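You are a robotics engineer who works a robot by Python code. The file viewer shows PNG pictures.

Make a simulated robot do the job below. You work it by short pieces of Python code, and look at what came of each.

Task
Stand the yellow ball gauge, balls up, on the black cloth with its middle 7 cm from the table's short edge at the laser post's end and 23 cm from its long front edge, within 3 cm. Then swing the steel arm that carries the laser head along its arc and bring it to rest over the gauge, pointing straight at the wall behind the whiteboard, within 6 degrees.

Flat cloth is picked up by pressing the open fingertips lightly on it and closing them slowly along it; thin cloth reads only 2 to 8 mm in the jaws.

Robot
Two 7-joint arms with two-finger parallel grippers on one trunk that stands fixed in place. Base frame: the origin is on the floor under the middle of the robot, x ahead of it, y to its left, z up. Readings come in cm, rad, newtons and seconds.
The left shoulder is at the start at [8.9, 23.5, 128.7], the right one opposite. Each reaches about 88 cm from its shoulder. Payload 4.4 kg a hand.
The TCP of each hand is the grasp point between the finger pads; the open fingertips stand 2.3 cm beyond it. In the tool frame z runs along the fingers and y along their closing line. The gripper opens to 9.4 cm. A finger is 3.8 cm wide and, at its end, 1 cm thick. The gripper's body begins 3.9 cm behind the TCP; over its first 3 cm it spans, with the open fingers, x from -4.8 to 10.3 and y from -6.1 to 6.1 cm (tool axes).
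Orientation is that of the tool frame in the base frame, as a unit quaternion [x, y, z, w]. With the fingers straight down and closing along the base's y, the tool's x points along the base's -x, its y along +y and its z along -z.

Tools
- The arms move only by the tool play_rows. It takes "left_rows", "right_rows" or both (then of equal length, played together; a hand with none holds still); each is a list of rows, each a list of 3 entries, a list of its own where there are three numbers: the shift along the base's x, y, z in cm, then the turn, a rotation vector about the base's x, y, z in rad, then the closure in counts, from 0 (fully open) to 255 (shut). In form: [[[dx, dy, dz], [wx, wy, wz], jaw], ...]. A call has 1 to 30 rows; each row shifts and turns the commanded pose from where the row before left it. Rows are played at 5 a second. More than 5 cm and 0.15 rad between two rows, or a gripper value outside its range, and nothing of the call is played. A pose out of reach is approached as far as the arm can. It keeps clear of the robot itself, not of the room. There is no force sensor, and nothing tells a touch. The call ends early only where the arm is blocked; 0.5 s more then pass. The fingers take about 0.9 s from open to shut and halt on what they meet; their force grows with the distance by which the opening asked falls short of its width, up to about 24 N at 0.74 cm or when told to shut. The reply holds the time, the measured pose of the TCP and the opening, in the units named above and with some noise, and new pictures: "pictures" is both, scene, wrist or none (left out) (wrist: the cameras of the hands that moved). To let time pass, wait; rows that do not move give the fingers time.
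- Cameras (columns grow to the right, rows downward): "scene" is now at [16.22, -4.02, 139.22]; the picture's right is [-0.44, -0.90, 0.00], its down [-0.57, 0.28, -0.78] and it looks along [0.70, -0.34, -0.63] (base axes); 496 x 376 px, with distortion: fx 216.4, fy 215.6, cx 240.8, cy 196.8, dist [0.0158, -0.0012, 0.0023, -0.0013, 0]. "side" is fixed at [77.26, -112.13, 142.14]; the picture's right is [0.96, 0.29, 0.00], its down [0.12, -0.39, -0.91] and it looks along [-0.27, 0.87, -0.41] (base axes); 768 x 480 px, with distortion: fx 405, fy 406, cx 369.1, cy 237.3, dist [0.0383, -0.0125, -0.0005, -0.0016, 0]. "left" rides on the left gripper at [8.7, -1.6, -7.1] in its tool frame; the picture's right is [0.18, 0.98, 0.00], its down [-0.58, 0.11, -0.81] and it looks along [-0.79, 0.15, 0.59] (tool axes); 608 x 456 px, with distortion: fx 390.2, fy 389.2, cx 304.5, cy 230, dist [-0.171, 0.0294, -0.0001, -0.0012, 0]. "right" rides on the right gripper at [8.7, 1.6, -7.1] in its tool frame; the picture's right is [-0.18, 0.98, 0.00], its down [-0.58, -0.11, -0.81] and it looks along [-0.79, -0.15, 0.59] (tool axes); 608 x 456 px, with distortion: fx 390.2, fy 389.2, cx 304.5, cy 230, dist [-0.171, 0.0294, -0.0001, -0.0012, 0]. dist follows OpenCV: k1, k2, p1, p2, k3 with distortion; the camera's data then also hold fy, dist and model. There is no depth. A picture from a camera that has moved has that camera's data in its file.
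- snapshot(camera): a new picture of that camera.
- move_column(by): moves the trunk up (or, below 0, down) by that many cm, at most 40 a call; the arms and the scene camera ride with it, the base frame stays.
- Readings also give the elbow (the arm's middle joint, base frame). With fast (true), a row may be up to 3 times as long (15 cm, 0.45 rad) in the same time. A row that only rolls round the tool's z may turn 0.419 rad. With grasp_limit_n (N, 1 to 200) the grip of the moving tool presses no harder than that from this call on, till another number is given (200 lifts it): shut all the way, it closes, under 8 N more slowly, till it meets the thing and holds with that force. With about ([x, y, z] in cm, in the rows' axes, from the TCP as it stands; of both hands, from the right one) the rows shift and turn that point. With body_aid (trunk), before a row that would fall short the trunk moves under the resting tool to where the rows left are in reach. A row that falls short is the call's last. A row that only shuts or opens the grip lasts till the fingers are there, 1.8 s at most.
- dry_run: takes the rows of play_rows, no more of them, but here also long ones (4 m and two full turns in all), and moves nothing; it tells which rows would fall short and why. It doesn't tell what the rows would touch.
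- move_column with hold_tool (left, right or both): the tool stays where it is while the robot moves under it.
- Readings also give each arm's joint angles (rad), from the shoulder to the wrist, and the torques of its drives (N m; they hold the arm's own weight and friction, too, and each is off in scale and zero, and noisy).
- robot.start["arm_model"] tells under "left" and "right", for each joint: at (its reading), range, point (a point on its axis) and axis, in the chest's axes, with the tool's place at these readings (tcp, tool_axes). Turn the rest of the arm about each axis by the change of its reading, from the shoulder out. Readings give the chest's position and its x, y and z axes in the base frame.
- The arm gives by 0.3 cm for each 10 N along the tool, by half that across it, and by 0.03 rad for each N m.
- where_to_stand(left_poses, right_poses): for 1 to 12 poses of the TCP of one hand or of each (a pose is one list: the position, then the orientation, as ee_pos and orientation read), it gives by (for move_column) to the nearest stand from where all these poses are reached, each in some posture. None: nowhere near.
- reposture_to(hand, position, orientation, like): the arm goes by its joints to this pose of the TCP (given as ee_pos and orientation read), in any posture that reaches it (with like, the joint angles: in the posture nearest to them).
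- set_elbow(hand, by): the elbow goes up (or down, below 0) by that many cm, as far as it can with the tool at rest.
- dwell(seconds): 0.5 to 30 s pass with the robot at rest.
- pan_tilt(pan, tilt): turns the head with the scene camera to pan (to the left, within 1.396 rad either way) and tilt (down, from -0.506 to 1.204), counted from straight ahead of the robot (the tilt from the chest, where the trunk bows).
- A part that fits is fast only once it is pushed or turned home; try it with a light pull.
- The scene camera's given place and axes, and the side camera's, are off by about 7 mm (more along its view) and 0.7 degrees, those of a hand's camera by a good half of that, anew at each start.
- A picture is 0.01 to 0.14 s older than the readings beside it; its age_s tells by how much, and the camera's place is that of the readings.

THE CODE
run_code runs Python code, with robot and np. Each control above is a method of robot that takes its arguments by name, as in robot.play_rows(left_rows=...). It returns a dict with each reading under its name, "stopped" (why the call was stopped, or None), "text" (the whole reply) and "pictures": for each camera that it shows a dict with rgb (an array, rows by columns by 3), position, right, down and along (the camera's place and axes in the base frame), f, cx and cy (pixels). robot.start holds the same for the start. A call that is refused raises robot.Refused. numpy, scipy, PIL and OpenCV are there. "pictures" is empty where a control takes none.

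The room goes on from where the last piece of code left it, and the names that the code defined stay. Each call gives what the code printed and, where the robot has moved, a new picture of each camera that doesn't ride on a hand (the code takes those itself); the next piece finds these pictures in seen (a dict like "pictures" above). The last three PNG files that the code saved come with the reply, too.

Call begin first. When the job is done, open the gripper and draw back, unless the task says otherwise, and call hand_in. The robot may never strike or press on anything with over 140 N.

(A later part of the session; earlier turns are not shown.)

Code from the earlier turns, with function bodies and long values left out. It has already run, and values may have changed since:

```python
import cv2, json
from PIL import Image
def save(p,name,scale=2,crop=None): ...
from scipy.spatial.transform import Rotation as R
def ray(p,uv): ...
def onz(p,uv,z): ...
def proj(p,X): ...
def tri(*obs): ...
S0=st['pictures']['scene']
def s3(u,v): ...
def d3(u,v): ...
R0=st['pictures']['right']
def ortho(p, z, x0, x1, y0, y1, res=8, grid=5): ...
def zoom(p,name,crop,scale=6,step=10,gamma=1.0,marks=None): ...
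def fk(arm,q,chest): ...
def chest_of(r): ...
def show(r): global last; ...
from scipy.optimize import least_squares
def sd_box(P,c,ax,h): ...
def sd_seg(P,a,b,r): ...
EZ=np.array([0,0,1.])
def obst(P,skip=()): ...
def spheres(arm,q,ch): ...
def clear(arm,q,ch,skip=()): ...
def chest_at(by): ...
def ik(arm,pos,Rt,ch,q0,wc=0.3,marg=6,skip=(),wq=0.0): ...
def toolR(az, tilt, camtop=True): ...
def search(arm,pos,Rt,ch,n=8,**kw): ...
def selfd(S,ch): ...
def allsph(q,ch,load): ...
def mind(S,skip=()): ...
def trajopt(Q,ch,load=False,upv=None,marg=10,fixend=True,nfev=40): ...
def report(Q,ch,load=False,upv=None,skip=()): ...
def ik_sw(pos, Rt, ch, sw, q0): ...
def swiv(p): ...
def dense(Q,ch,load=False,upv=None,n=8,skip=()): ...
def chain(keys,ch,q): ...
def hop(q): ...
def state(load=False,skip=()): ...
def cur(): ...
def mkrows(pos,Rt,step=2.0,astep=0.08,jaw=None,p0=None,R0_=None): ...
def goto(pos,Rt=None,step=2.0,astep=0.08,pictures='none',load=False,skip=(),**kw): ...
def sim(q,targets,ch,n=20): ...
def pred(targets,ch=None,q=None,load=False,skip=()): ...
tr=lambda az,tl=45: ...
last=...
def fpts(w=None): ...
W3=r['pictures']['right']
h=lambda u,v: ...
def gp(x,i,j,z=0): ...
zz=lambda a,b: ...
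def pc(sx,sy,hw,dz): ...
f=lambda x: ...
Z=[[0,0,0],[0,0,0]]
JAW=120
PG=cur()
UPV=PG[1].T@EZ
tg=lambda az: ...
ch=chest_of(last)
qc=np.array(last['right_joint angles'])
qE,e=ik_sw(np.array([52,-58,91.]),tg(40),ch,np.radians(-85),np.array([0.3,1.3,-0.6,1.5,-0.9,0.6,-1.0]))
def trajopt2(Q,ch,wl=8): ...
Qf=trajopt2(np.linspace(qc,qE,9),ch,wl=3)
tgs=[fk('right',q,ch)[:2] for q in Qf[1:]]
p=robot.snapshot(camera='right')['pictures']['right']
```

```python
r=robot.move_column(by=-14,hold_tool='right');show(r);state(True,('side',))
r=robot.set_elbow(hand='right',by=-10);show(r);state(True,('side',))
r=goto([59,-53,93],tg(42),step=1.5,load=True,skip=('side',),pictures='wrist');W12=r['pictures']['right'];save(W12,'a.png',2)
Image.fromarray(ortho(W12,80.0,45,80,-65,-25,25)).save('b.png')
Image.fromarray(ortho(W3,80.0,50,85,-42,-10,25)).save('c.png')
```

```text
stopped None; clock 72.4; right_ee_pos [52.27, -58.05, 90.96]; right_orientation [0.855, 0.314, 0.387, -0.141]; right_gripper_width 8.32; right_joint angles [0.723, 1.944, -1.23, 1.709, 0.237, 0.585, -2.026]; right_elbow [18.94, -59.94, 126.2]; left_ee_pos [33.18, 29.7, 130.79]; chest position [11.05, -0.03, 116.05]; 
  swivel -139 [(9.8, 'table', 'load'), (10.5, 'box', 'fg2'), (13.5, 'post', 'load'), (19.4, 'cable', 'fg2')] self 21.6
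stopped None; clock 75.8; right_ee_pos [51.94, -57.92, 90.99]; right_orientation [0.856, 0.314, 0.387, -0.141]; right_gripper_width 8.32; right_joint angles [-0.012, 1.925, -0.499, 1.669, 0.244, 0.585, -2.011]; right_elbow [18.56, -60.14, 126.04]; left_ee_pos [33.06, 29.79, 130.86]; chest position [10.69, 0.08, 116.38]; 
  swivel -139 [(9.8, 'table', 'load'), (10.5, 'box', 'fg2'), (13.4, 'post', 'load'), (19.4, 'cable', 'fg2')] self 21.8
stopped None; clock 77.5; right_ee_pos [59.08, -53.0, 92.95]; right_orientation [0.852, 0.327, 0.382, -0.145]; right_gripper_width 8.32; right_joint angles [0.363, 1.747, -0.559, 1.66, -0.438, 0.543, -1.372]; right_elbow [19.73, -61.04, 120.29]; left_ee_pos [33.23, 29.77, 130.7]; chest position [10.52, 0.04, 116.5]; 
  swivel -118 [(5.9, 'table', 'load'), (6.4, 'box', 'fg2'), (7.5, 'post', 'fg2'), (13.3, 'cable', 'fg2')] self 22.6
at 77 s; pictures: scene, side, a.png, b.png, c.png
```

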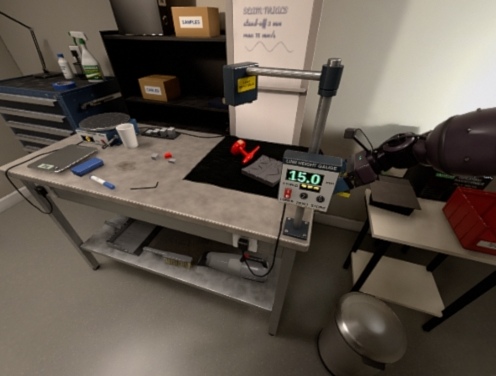

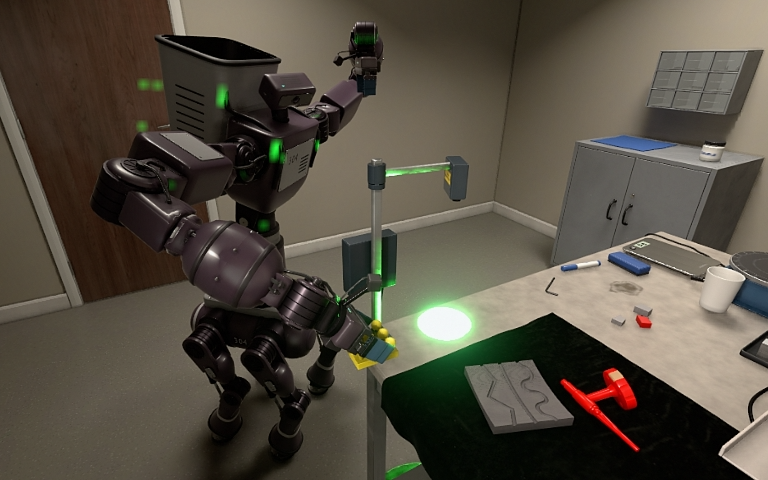

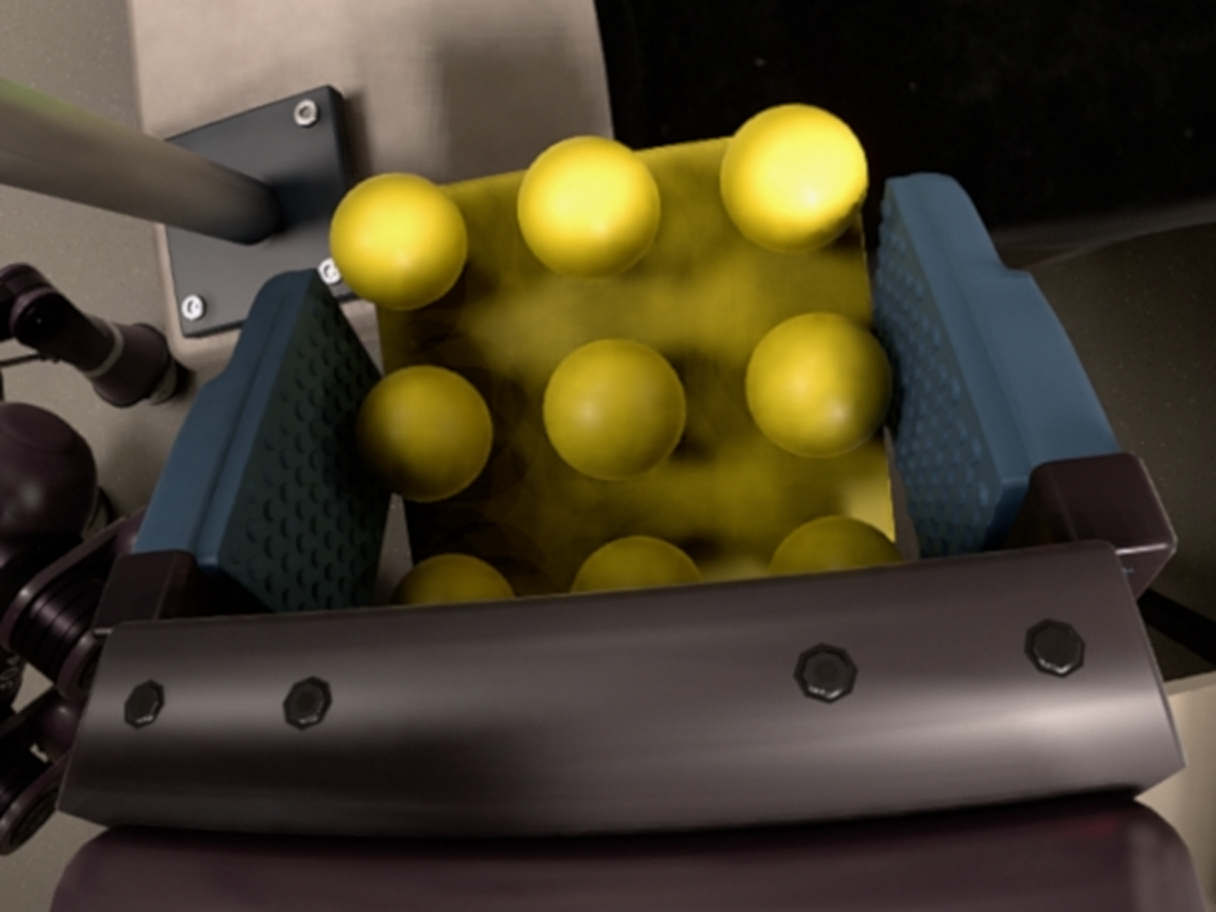

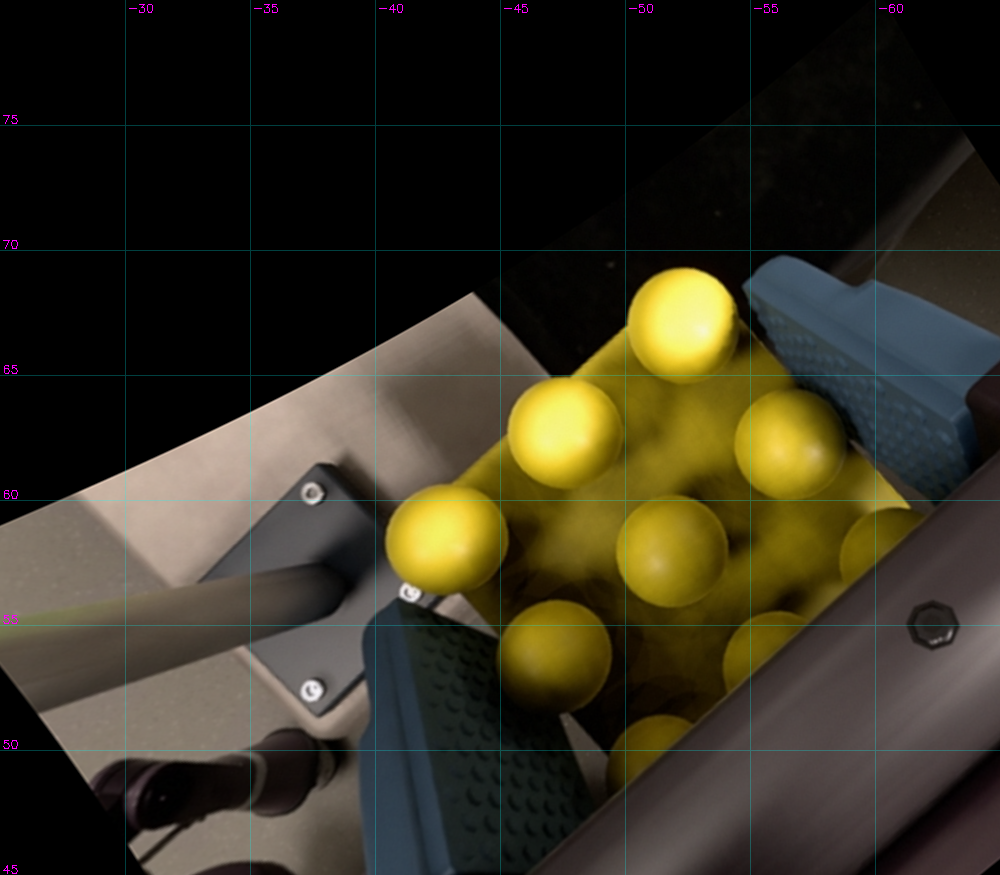

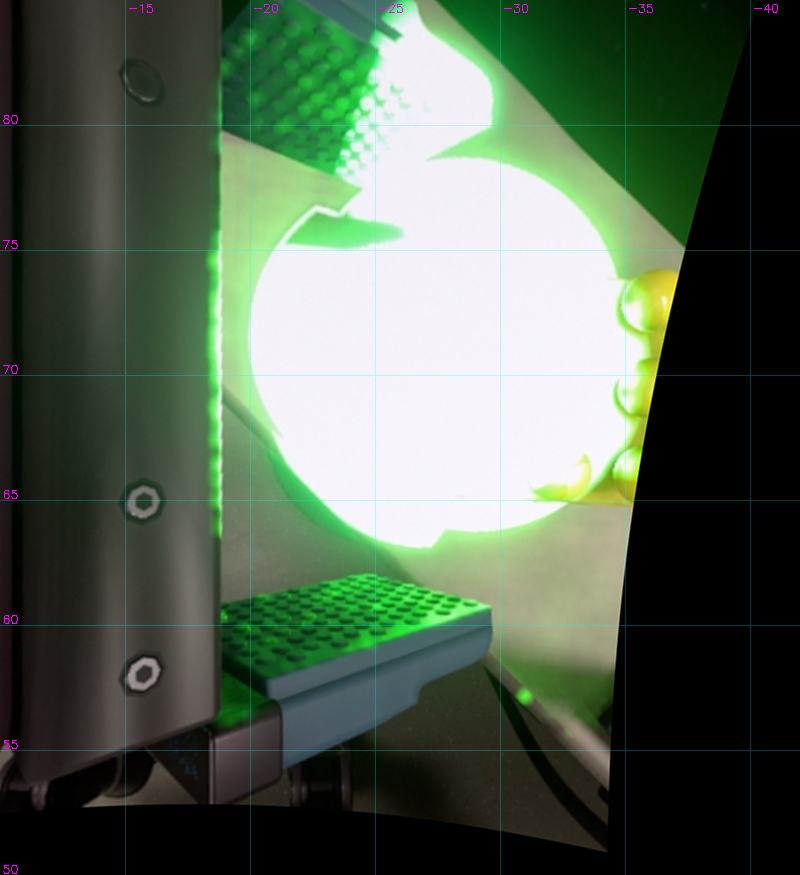

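```python
Image.fromarray(ortho(p,79.9,45,80,-65,-25,25)).save('a.png')
C0=np.array([50.2,-37.8,80.2]);UU=np.array([1,1,0])/2**.5;VV=np.array([1,-1,0])/2**.5
T=C0+7*UU+23*VV;print(T)
goff=PG[1].T@(np.array([69.45,-31.45,80.2])-PG[0]);print('gauge bottom centre in tool',goff)
RT=tg(45);PT=T-RT@goff;print(PT)
pred([(PT+[-4,-4,7],RT),(PT+[0,0,5],RT),(PT,RT)],load=True,skip=('side','table'))
```

```text
[ 71.413 -49.114  80.2  ]
gauge bottom centre in tool [-2.093  0.026  2.265]
[ 71.183 -49.297  83.27 ]
[ 0.72  1.48 -0.71  1.35 -0.73  0.76 -1.25] [ 67.2 -53.3  90.3] sw -102 (5.5, 'slab', 'load') self 22.2
[ 0.85  1.37 -0.8   1.29 -0.85  0.73 -1.16] [ 71.2 -49.3  88.3] sw -98 (0.7, 'slab', 'load') self 21.5
[ 0.82  1.28 -0.79  1.2  -0.85  0.72 -1.25] [ 71.2 -49.3  83.3] sw -97 (-0.1, 'slab', 'load') self 21.1
at 77 s; pictures: a.png
```

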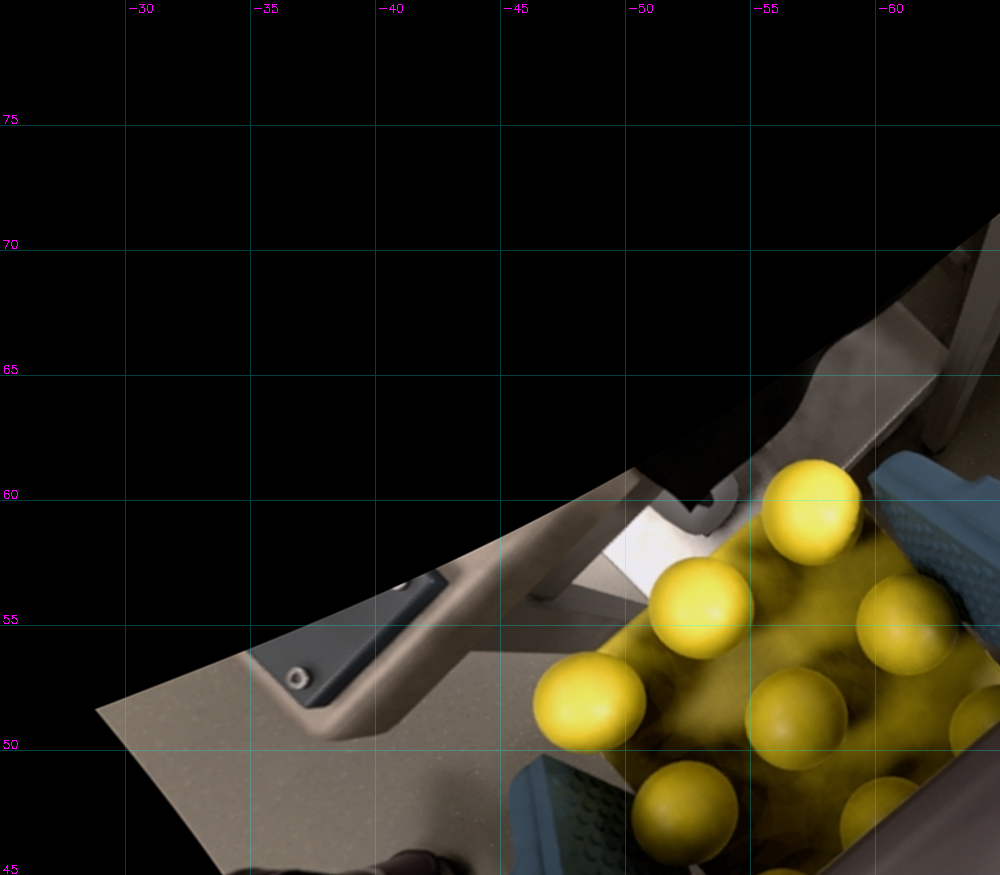

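```python
T=np.array([71.33,-49.13,80.2]);PT=T-RT@goff
r=goto(PT+[-4,-4,8],RT,step=1.5,load=True,skip=('side','table'))
r=goto(PT+[0,0,6],RT,step=1.0,load=True,skip=('side','table'),pictures='wrist');W13=r['pictures']['right'];save(W13,'a.png',2,)
D=robot.snapshot(camera='side')['pictures']['side'];zoom(D,'b.png',(340,280,600,480),4,step=20,gamma=0.7)
```

```text
stopped None; clock 79.0; right_ee_pos [67.33, -53.28, 91.05]; right_orientation [0.842, 0.354, 0.374, -0.159]; right_gripper_width 8.32; right_joint angles [0.719, 1.492, -0.696, 1.36, -0.742, 0.771, -1.23]; right_elbow [25.73, -59.85, 112.6]; left_ee_pos [33.28, 29.76, 130.68]; chest position [10.57, 0.03, 116.49]; 
  swivel -102 [(5.9, 'slab', 'load'), (10.0, 'post', 'fg2'), (12.1, 'box', 'b2'), (15.5, 'cable', 'fg2')] self 22.2
stopped None; clock 80.6; right_ee_pos [70.98, -49.32, 89.34]; right_orientation [0.842, 0.352, 0.378, -0.153]; right_gripper_width 8.32; right_joint angles [0.843, 1.388, -0.775, 1.321, -0.867, 0.728, -1.127]; right_elbow [29.31, -58.23, 110.18]; left_ee_pos [33.21, 29.77, 130.7]; chest position [10.51, 0.04, 116.5]; 
  swivel -98 [(1.6, 'slab', 'load'), (9.8, 'post', 'b2'), (10.4, 'box', 'f2'), (14.5, 'cable', 'fg2')] self 21.6
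at 81 s; pictures: scene, side, a.png, b.png
```

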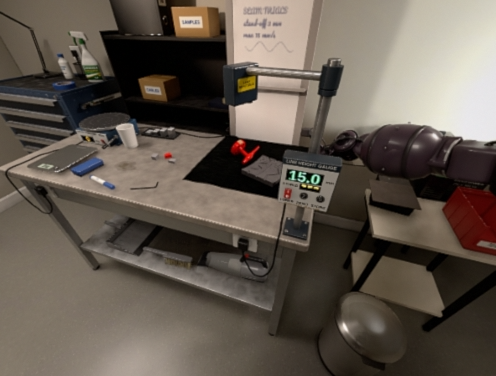

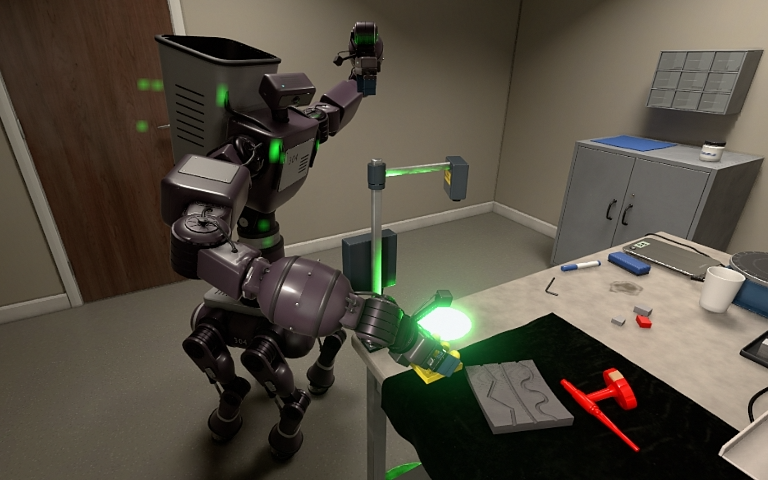

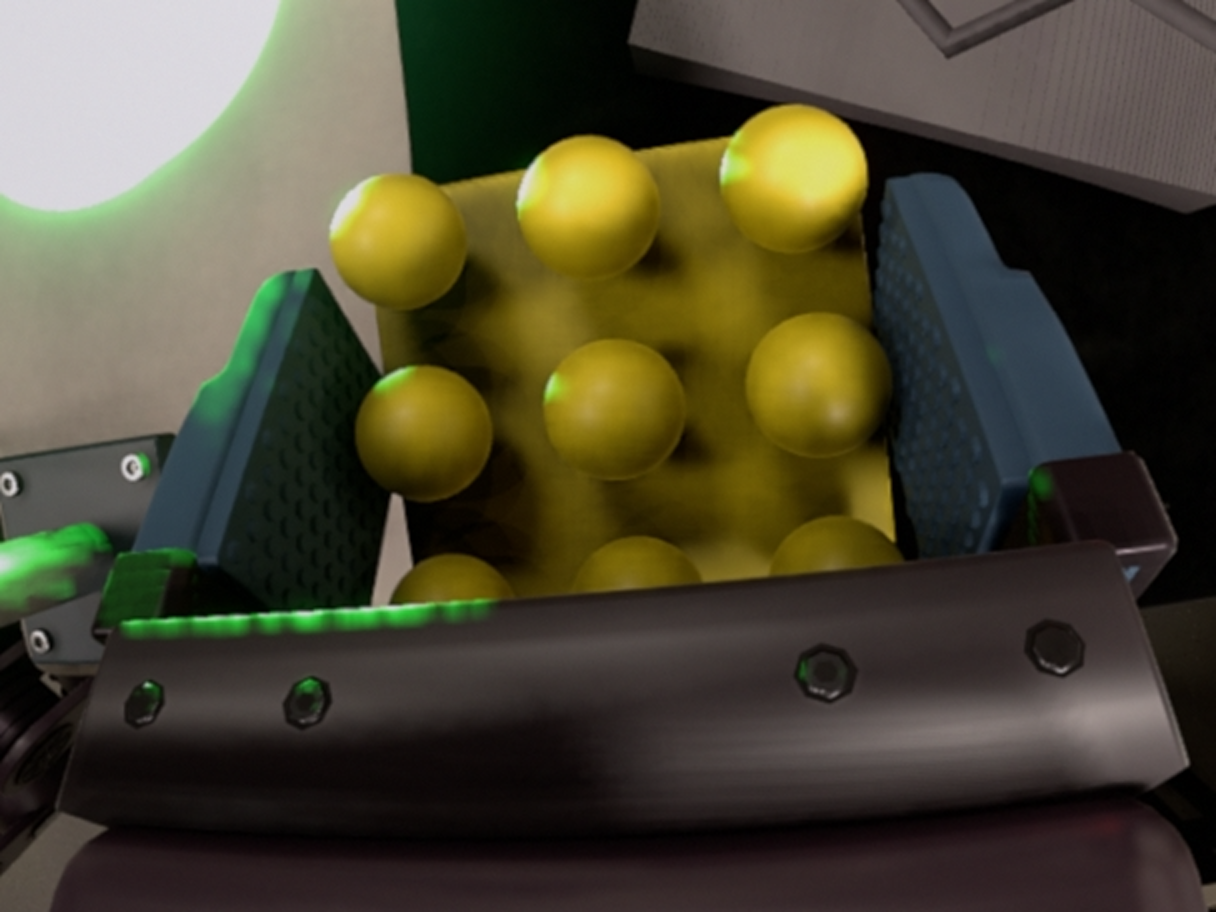

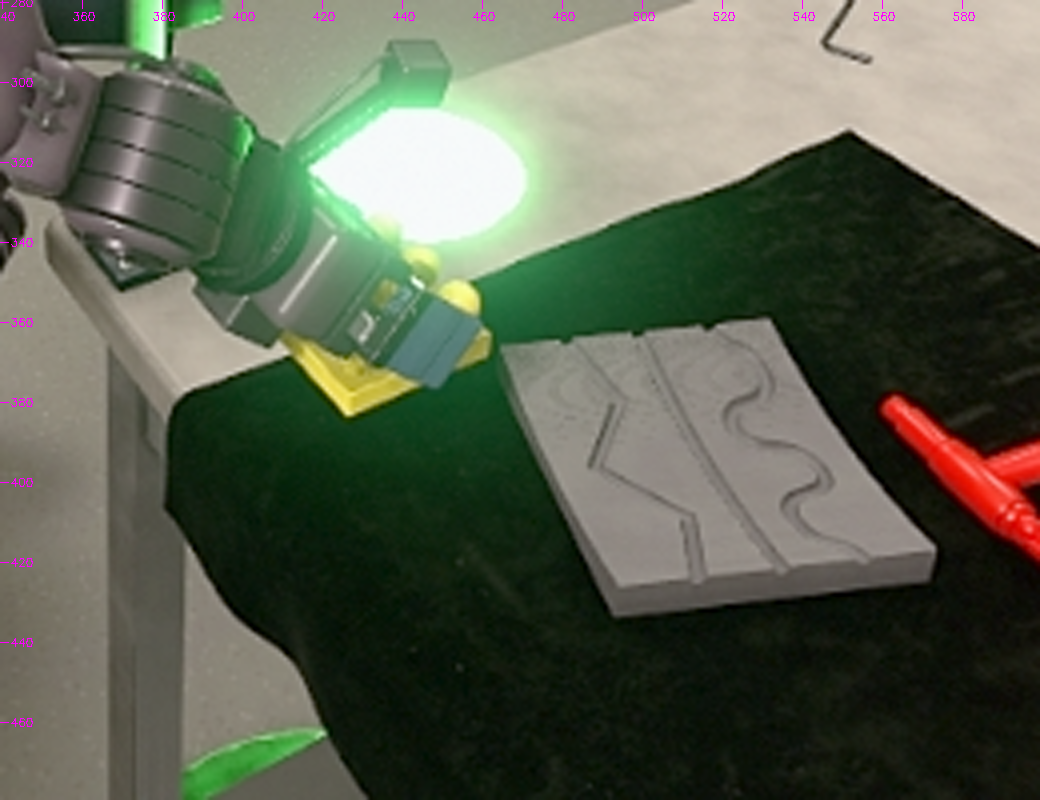

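```python
a=onz(W13,h(637,73),80.3);b=onz(W13,h(1187,212),80.3);print(a,b)
c=T+4.17*UU+4.17*VV;n=np.cross(b-a,EZ);n/=np.linalg.norm(n);print('gap to slab',abs((c-a)@n))
print('cloth edge v',(onz(W13,h(405,90),80.2)-C0)@VV)
# track the commanded pose from here by small pure shifts
p_,R_=cur();w=R.from_matrix(RT@R_.T).as_rotvec();print(w)
d=(PT+[0,0,1.2])-p_
r=robot.play_rows(right_rows=[[(d/8).tolist(),(w/8).tolist(),JAW]]*8,pictures='wrist');show(r);print(r['right_joint torques'])
print(np.degrees(R.from_matrix(RT@cur()[1].T).as_rotvec()))
save(r['pictures']['right'],'a.png',1)
D=robot.snapshot(camera='side')['pictures']['side'];zoom(D,'b.png',(370,320,510,430),7,step=20,gamma=0.7)
```

```text
[ 77.541 -43.554  80.3  ] [ 83.918 -57.272  80.3  ]
gap to slab 2.6349023495061132
cloth edge v 16.978613603265877
[0.004 0.004 0.002]
stopped None; clock 82.6; right_ee_pos [71.04, -49.35, 84.68]; right_orientation [0.842, 0.352, 0.378, -0.153]; right_gripper_width 8.32; right_joint angles [0.806, 1.302, -0.768, 1.241, -0.869, 0.716, -1.211]; right_elbow [29.79, -57.26, 107.0]; left_ee_pos [33.23, 29.77, 130.7]; chest position [10.53, 0.04, 116.5]; 
[15.32, 16.93, 10.97, 1.28, 0.3, -0.41, 0.05]
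[0.236 0.215 0.139]
at 83 s; pictures: scene, side, a.png, b.png
```

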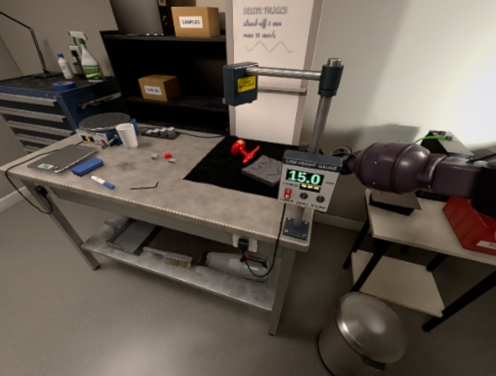

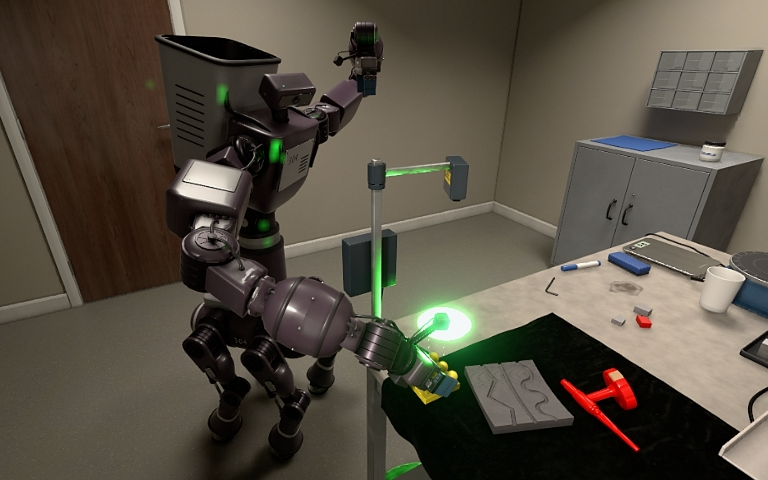

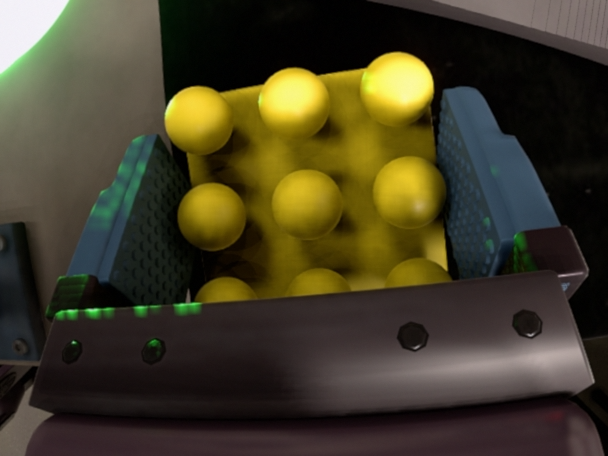

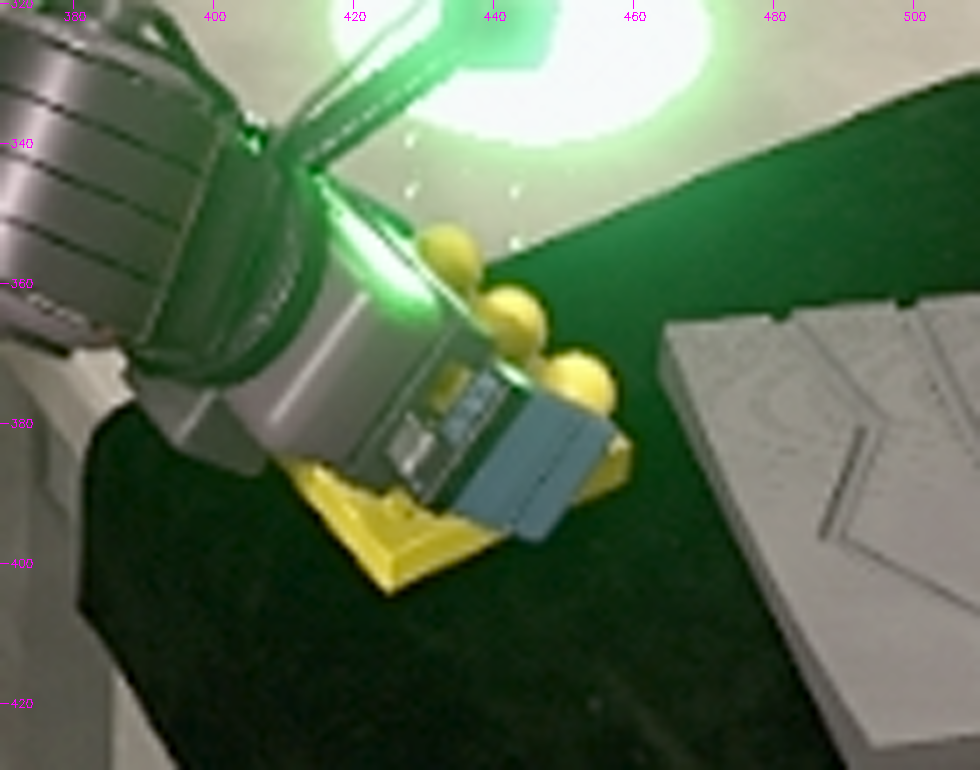

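```python
for dz in (-0.6,-0.4,-0.25):
    r=robot.play_rows(right_rows=[[[0.02,0.01,dz/3],[0,0,0],JAW]]*3+[Z+[JAW]],pictures='none');last=r
    print(r['right_ee_pos'],r['right_orientation'],r['right_joint torques'],r['right_gripper_width'])
```

```text
[71.29, -49.42, 83.99] [0.842, 0.353, 0.378, -0.154] [14.64, 16.2, 11.27, 0.84, 0.37, -0.26, -0.02] 8.32
[71.36, -49.28, 83.55] [0.842, 0.353, 0.378, -0.154] [14.78, 16.09, 10.79, 0.84, 0.29, -0.52, 0.01] 8.32
[71.42, -49.36, 83.34] [0.842, 0.352, 0.378, -0.153] [14.53, 16.72, 10.7, 1.31, 0.3, -0.48, 0.02] 8.32
at 85 s; pictures: scene, side
```

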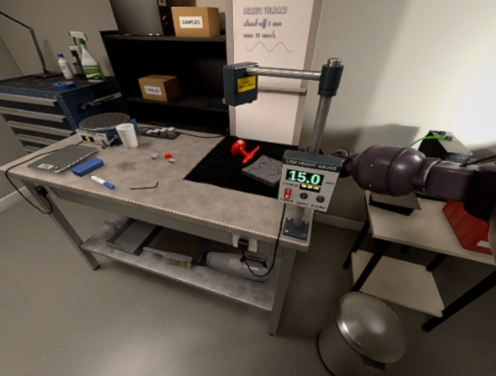

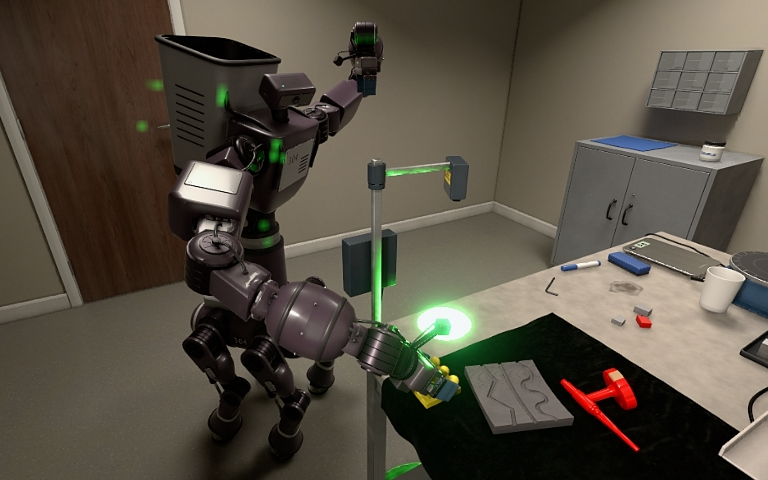

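```python
r=robot.play_rows(right_rows=[[[0,0,-0.06],[0,0,0],JAW]]*2+[Z+[JAW]],pictures='wrist');last=r;Wa=r['pictures']['right']
print(r['right_ee_pos'],r['right_orientation'],r['right_joint torques'],r['right_gripper_width'])
JAW=0
r=robot.play_rows(right_rows=[Z+[j] for j in (50,35,25,12,0,0,0)],pictures='wrist');show(r);Wb=r['pictures']['right']
Image.fromarray(np.hstack([Wa['rgb'],Wb['rgb']])).save('a.png')
if r['right_gripper_width']>9.2:
    r=robot.play_rows(right_rows=[[[0,0,0.6],[0,0,0],0]]*6+[[[0,0,1.2],[0,0,0],0]]*5,pictures='wrist');show(r);state(False,('side',));W14=r['pictures']['right'];save(W14,'b.png',2)
```

```text
[71.18, -49.31, 83.37] [0.842, 0.352, 0.378, -0.155] [12.72, 14.5, 8.31, 1.07, 0.07, -0.04, -0.05] 8.32
stopped None; clock 88.0; right_ee_pos [71.27, -49.24, 83.24]; right_orientation [0.842, 0.353, 0.377, -0.156]; right_gripper_width 9.39; right_joint angles [0.808, 1.271, -0.768, 1.208, -0.873, 0.721, -1.232]; right_elbow [30.1, -56.79, 106.04]; left_ee_pos [33.23, 29.77, 130.7]; chest position [10.53, 0.04, 116.5]; 
stopped None; clock 90.8; right_ee_pos [71.17, -49.15, 92.85]; right_orientation [0.842, 0.353, 0.377, -0.156]; right_gripper_width 9.39; right_joint angles [0.888, 1.435, -0.791, 1.354, -0.86, 0.75, -1.08]; right_elbow [29.32, -58.54, 112.36]; left_ee_pos [33.22, 29.77, 130.69]; chest position [10.59, 0.05, 116.62]; 
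  swivel -98 [(6.9, 'slab', 'fg1'), (9.9, 'post', 'b2'), (10.2, 'table', 'fg2'), (10.4, 'box', 'f2')] self 21.7
at 91 s; pictures: scene, side, a.png, b.png
```

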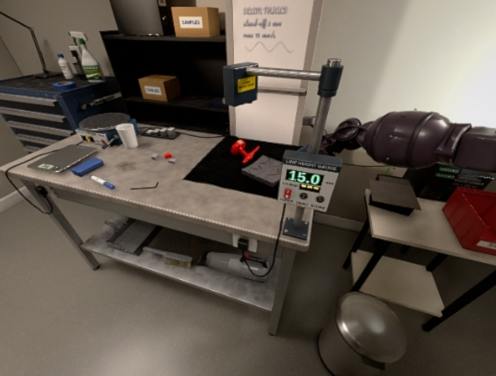

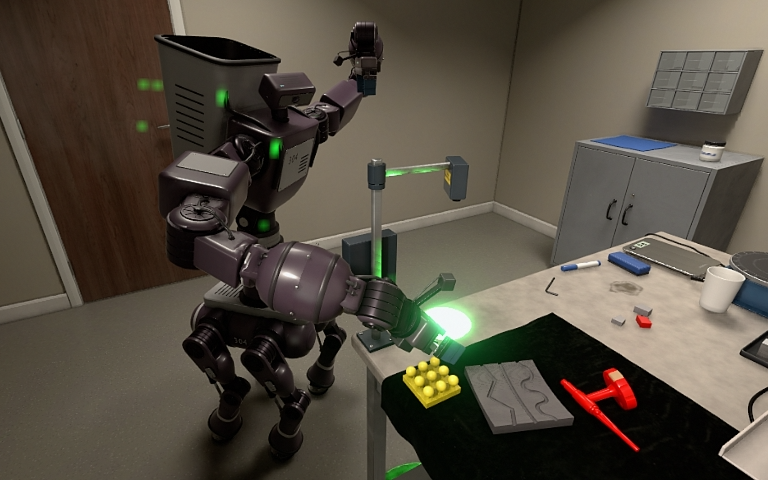

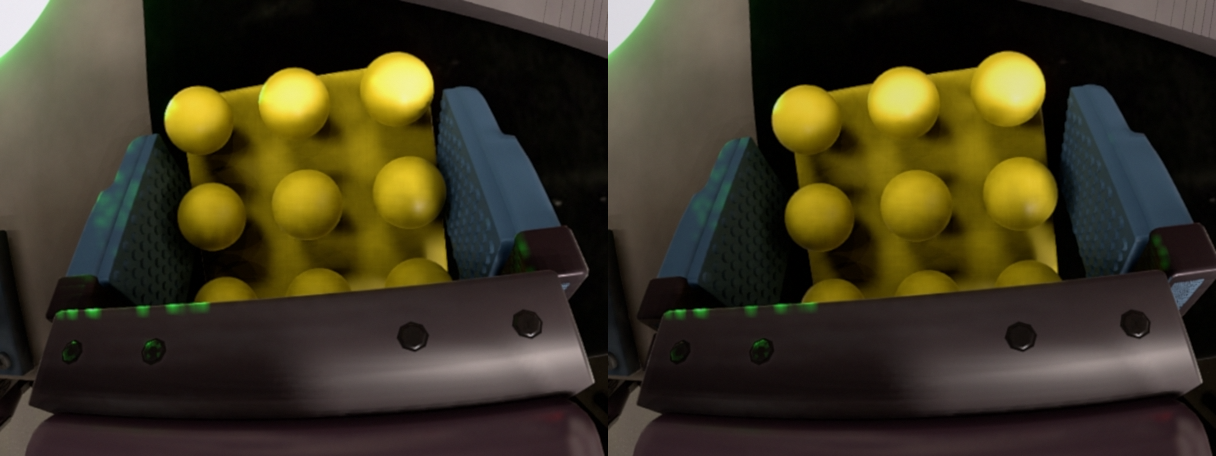

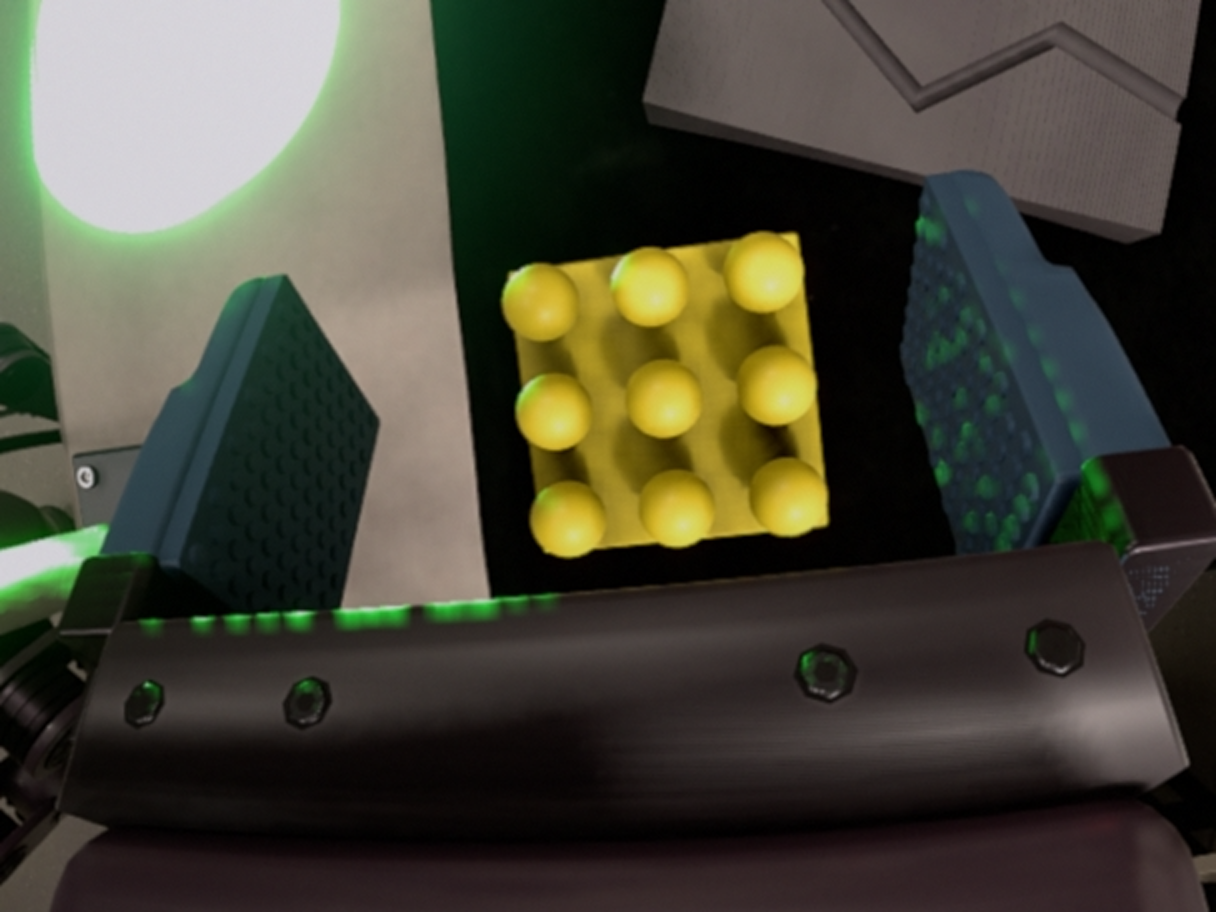

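```python
g=onz(W14,h(664,399),83.2);print(g,(g-C0)@UU,(g-C0)@VV,'front edge v',(onz(W14,h(52,330),79.8)-C0)@VV)
pred([([65,-55,104],RT)],skip=('side',))
r=goto([65,-55,104],RT,step=2,skip=('side',),pictures='wrist');W15=r['pictures']['right'];save(W15,'a.png',2)
def ortho_t(p,z,u0,u1,v0,v1,res=20,grid=5,gamma=0.6):
    us=np.arange(u1,u0,-1/res);vs=np.arange(v0,v1,1/res)
    U,V=np.meshgrid(us,vs,indexing='ij');X=C0[None]+U.reshape(-1,1)*UU+V.reshape(-1,1)*VV;X[:,2]=z
    P=X-p['position'];c=np.stack([P@p['right'],P@p['down'],P@p['along']],1)
    x=c[:,0]/c[:,2];y=c[:,1]/c[:,2];k1,k2,p1,p2,k3=p['dist'];r2=x*x+y*y;f=1+k1*r2+k2*r2*r2
    u=p['f']*(x*f+2*p1*x*y+p2*(r2+2*x*x))+p['cx'];v=p['fy']*(y*f+p1*(r2+2*y*y)+2*p2*x*y)+p['cy'];u[(c[:,2]<0)|(r2>3)]=-10
    im=cv2.remap(np.ascontiguousarray(p['rgb']),u.reshape(U.shape).astype(np.float32),v.reshape(U.shape).astype(np.float32),cv2.INTER_CUBIC)
    im=(255*(im/255.)**gamma).astype(np.uint8);ov=im.copy()
    for a in np.arange(np.ceil(u0/grid)*grid,u1,grid):
        r_=int(round((u1-a)*res));cv2.line(ov,(0,r_),(im.shape[1],r_),(0,255,255),1)
        for I in (im,ov): cv2.putText(I,'%g'%a,(2,r_-2),0,0.45,(255,0,255),1)
    for a in np.arange(np.ceil(v0/grid)*grid,v1,grid):
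        c_=int(round((a-v0)*res));cv2.line(ov,(c_,0),(c_,im.shape[0]),(0,255,255),1)
        for I in (im,ov): cv2.putText(I,'%g'%a,(c_+2,12),0,0.45,(255,0,255),1)
    return cv2.addWeighted(im,0.6,ov,0.4,0)
Image.fromarray(ortho_t(W15,80.0,-6,25,-6,40,25)).save('b.png')
```

```text
[ 71.273 -49.175  83.2  ] 6.858075312129507 22.944307853299733 front edge v -0.164671179318806
[ 0.74  1.74 -0.66  1.46 -0.6   0.86 -1.16] [ 65. -55. 104.] sw -106 (6.9, 'slab', 'fg1') self 22.3
stopped None; clock 93.0; right_ee_pos [65.08, -55.15, 103.96]; right_orientation [0.842, 0.353, 0.376, -0.156]; right_gripper_width 9.39; right_joint angles [0.737, 1.73, -0.637, 1.456, -0.618, 0.866, -1.157]; right_elbow [22.83, -60.57, 121.14]; left_ee_pos [33.26, 29.75, 130.68]; chest position [10.62, 0.04, 116.61]; 
  swivel -106 [(10.9, 'post', 'fg2'), (12.0, 'box', 'fg2'), (17.4, 'rod', 'b2'), (19.1, 'cable', 'fg2')] self 22.3
at 93 s; pictures: scene, side, a.png, b.png
```

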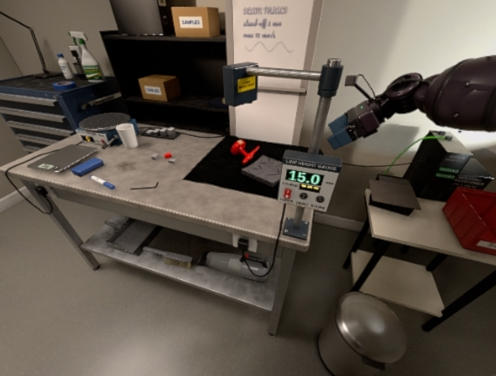

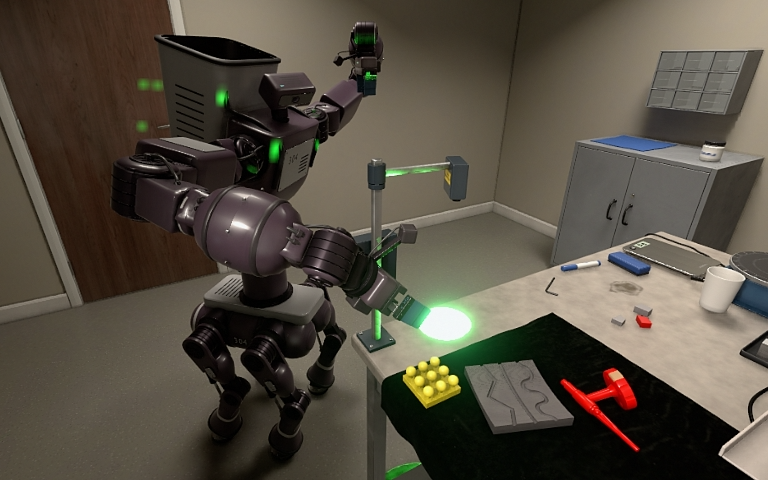

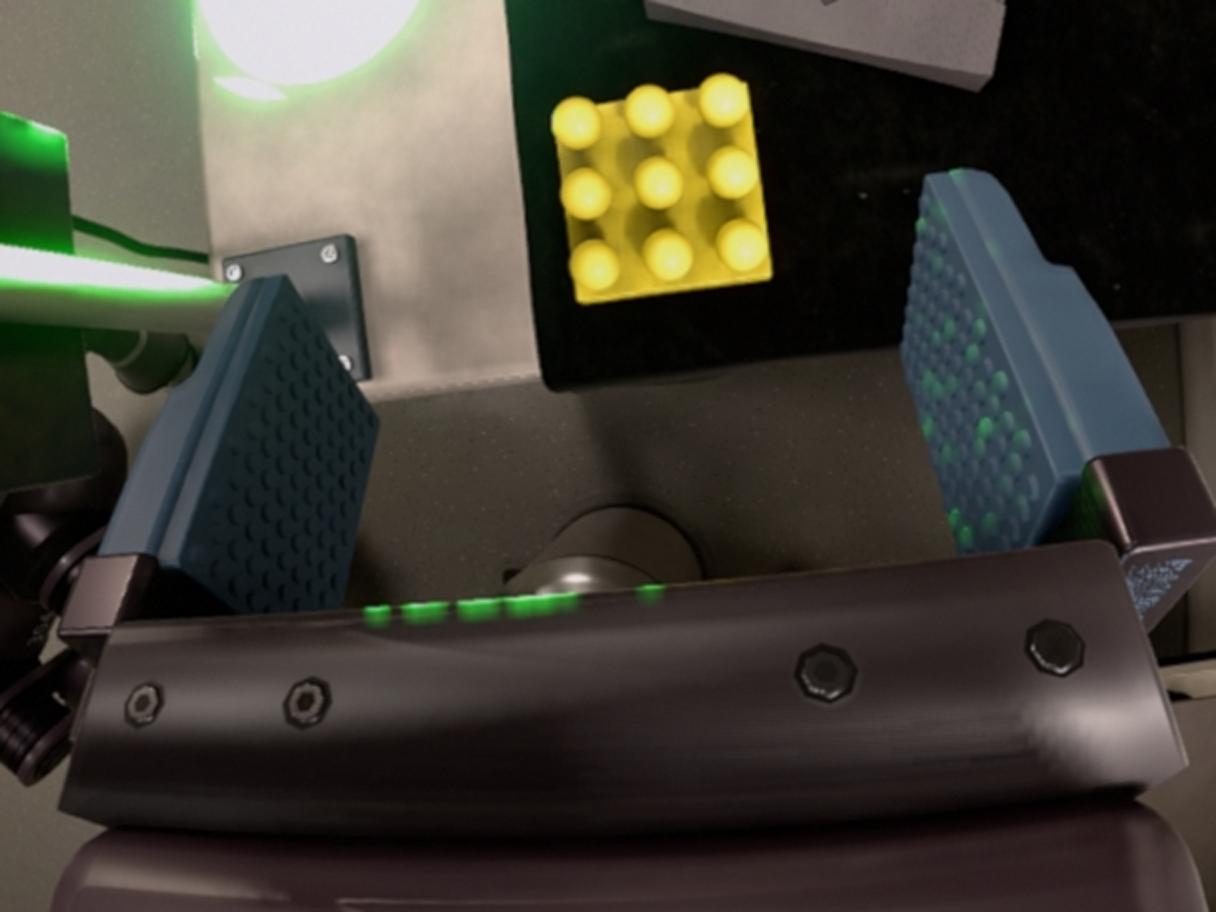

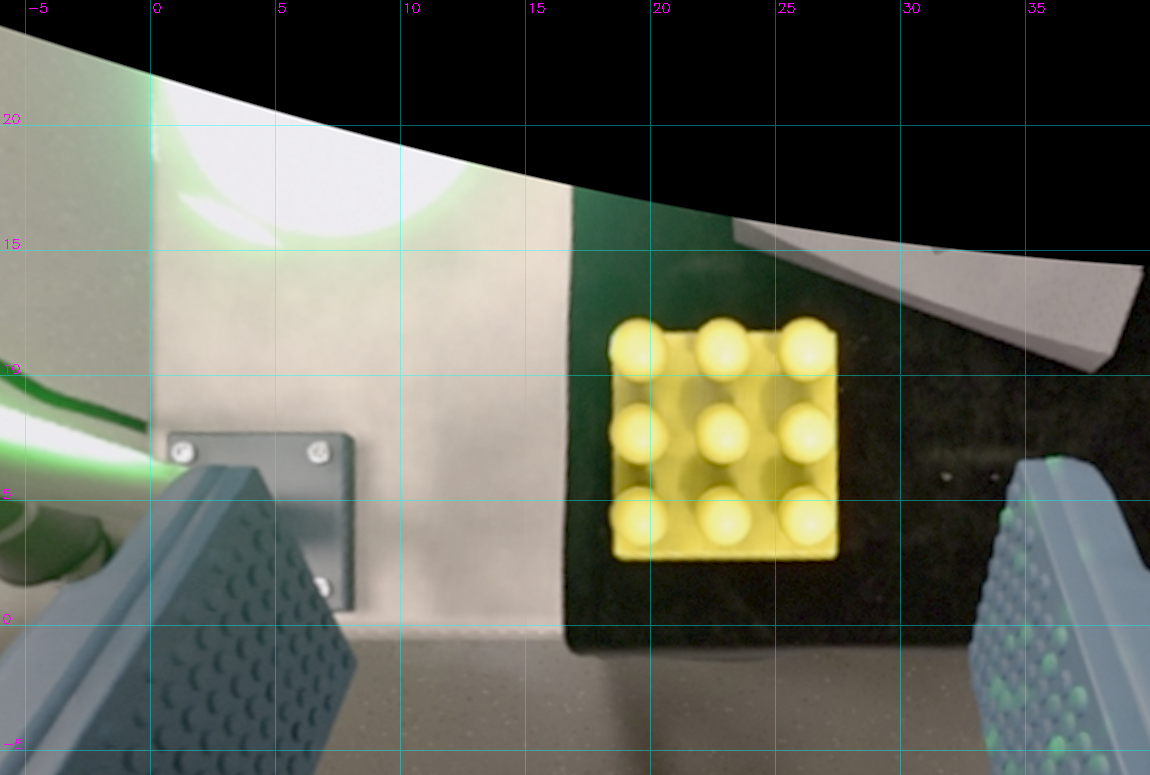

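```python
Image.fromarray(ortho_t(S0,0,-200,150,-30,170,3,grid=20,gamma=0.5)).save('a.png')
zoom(S0,'b.png',(290,180,496,300),6,gamma=0.5)
zoom(R0,'c.png',(0,40,230,200),5,gamma=0.45)
```

```text
at 93 s; pictures: a.png, b.png, c.png
```

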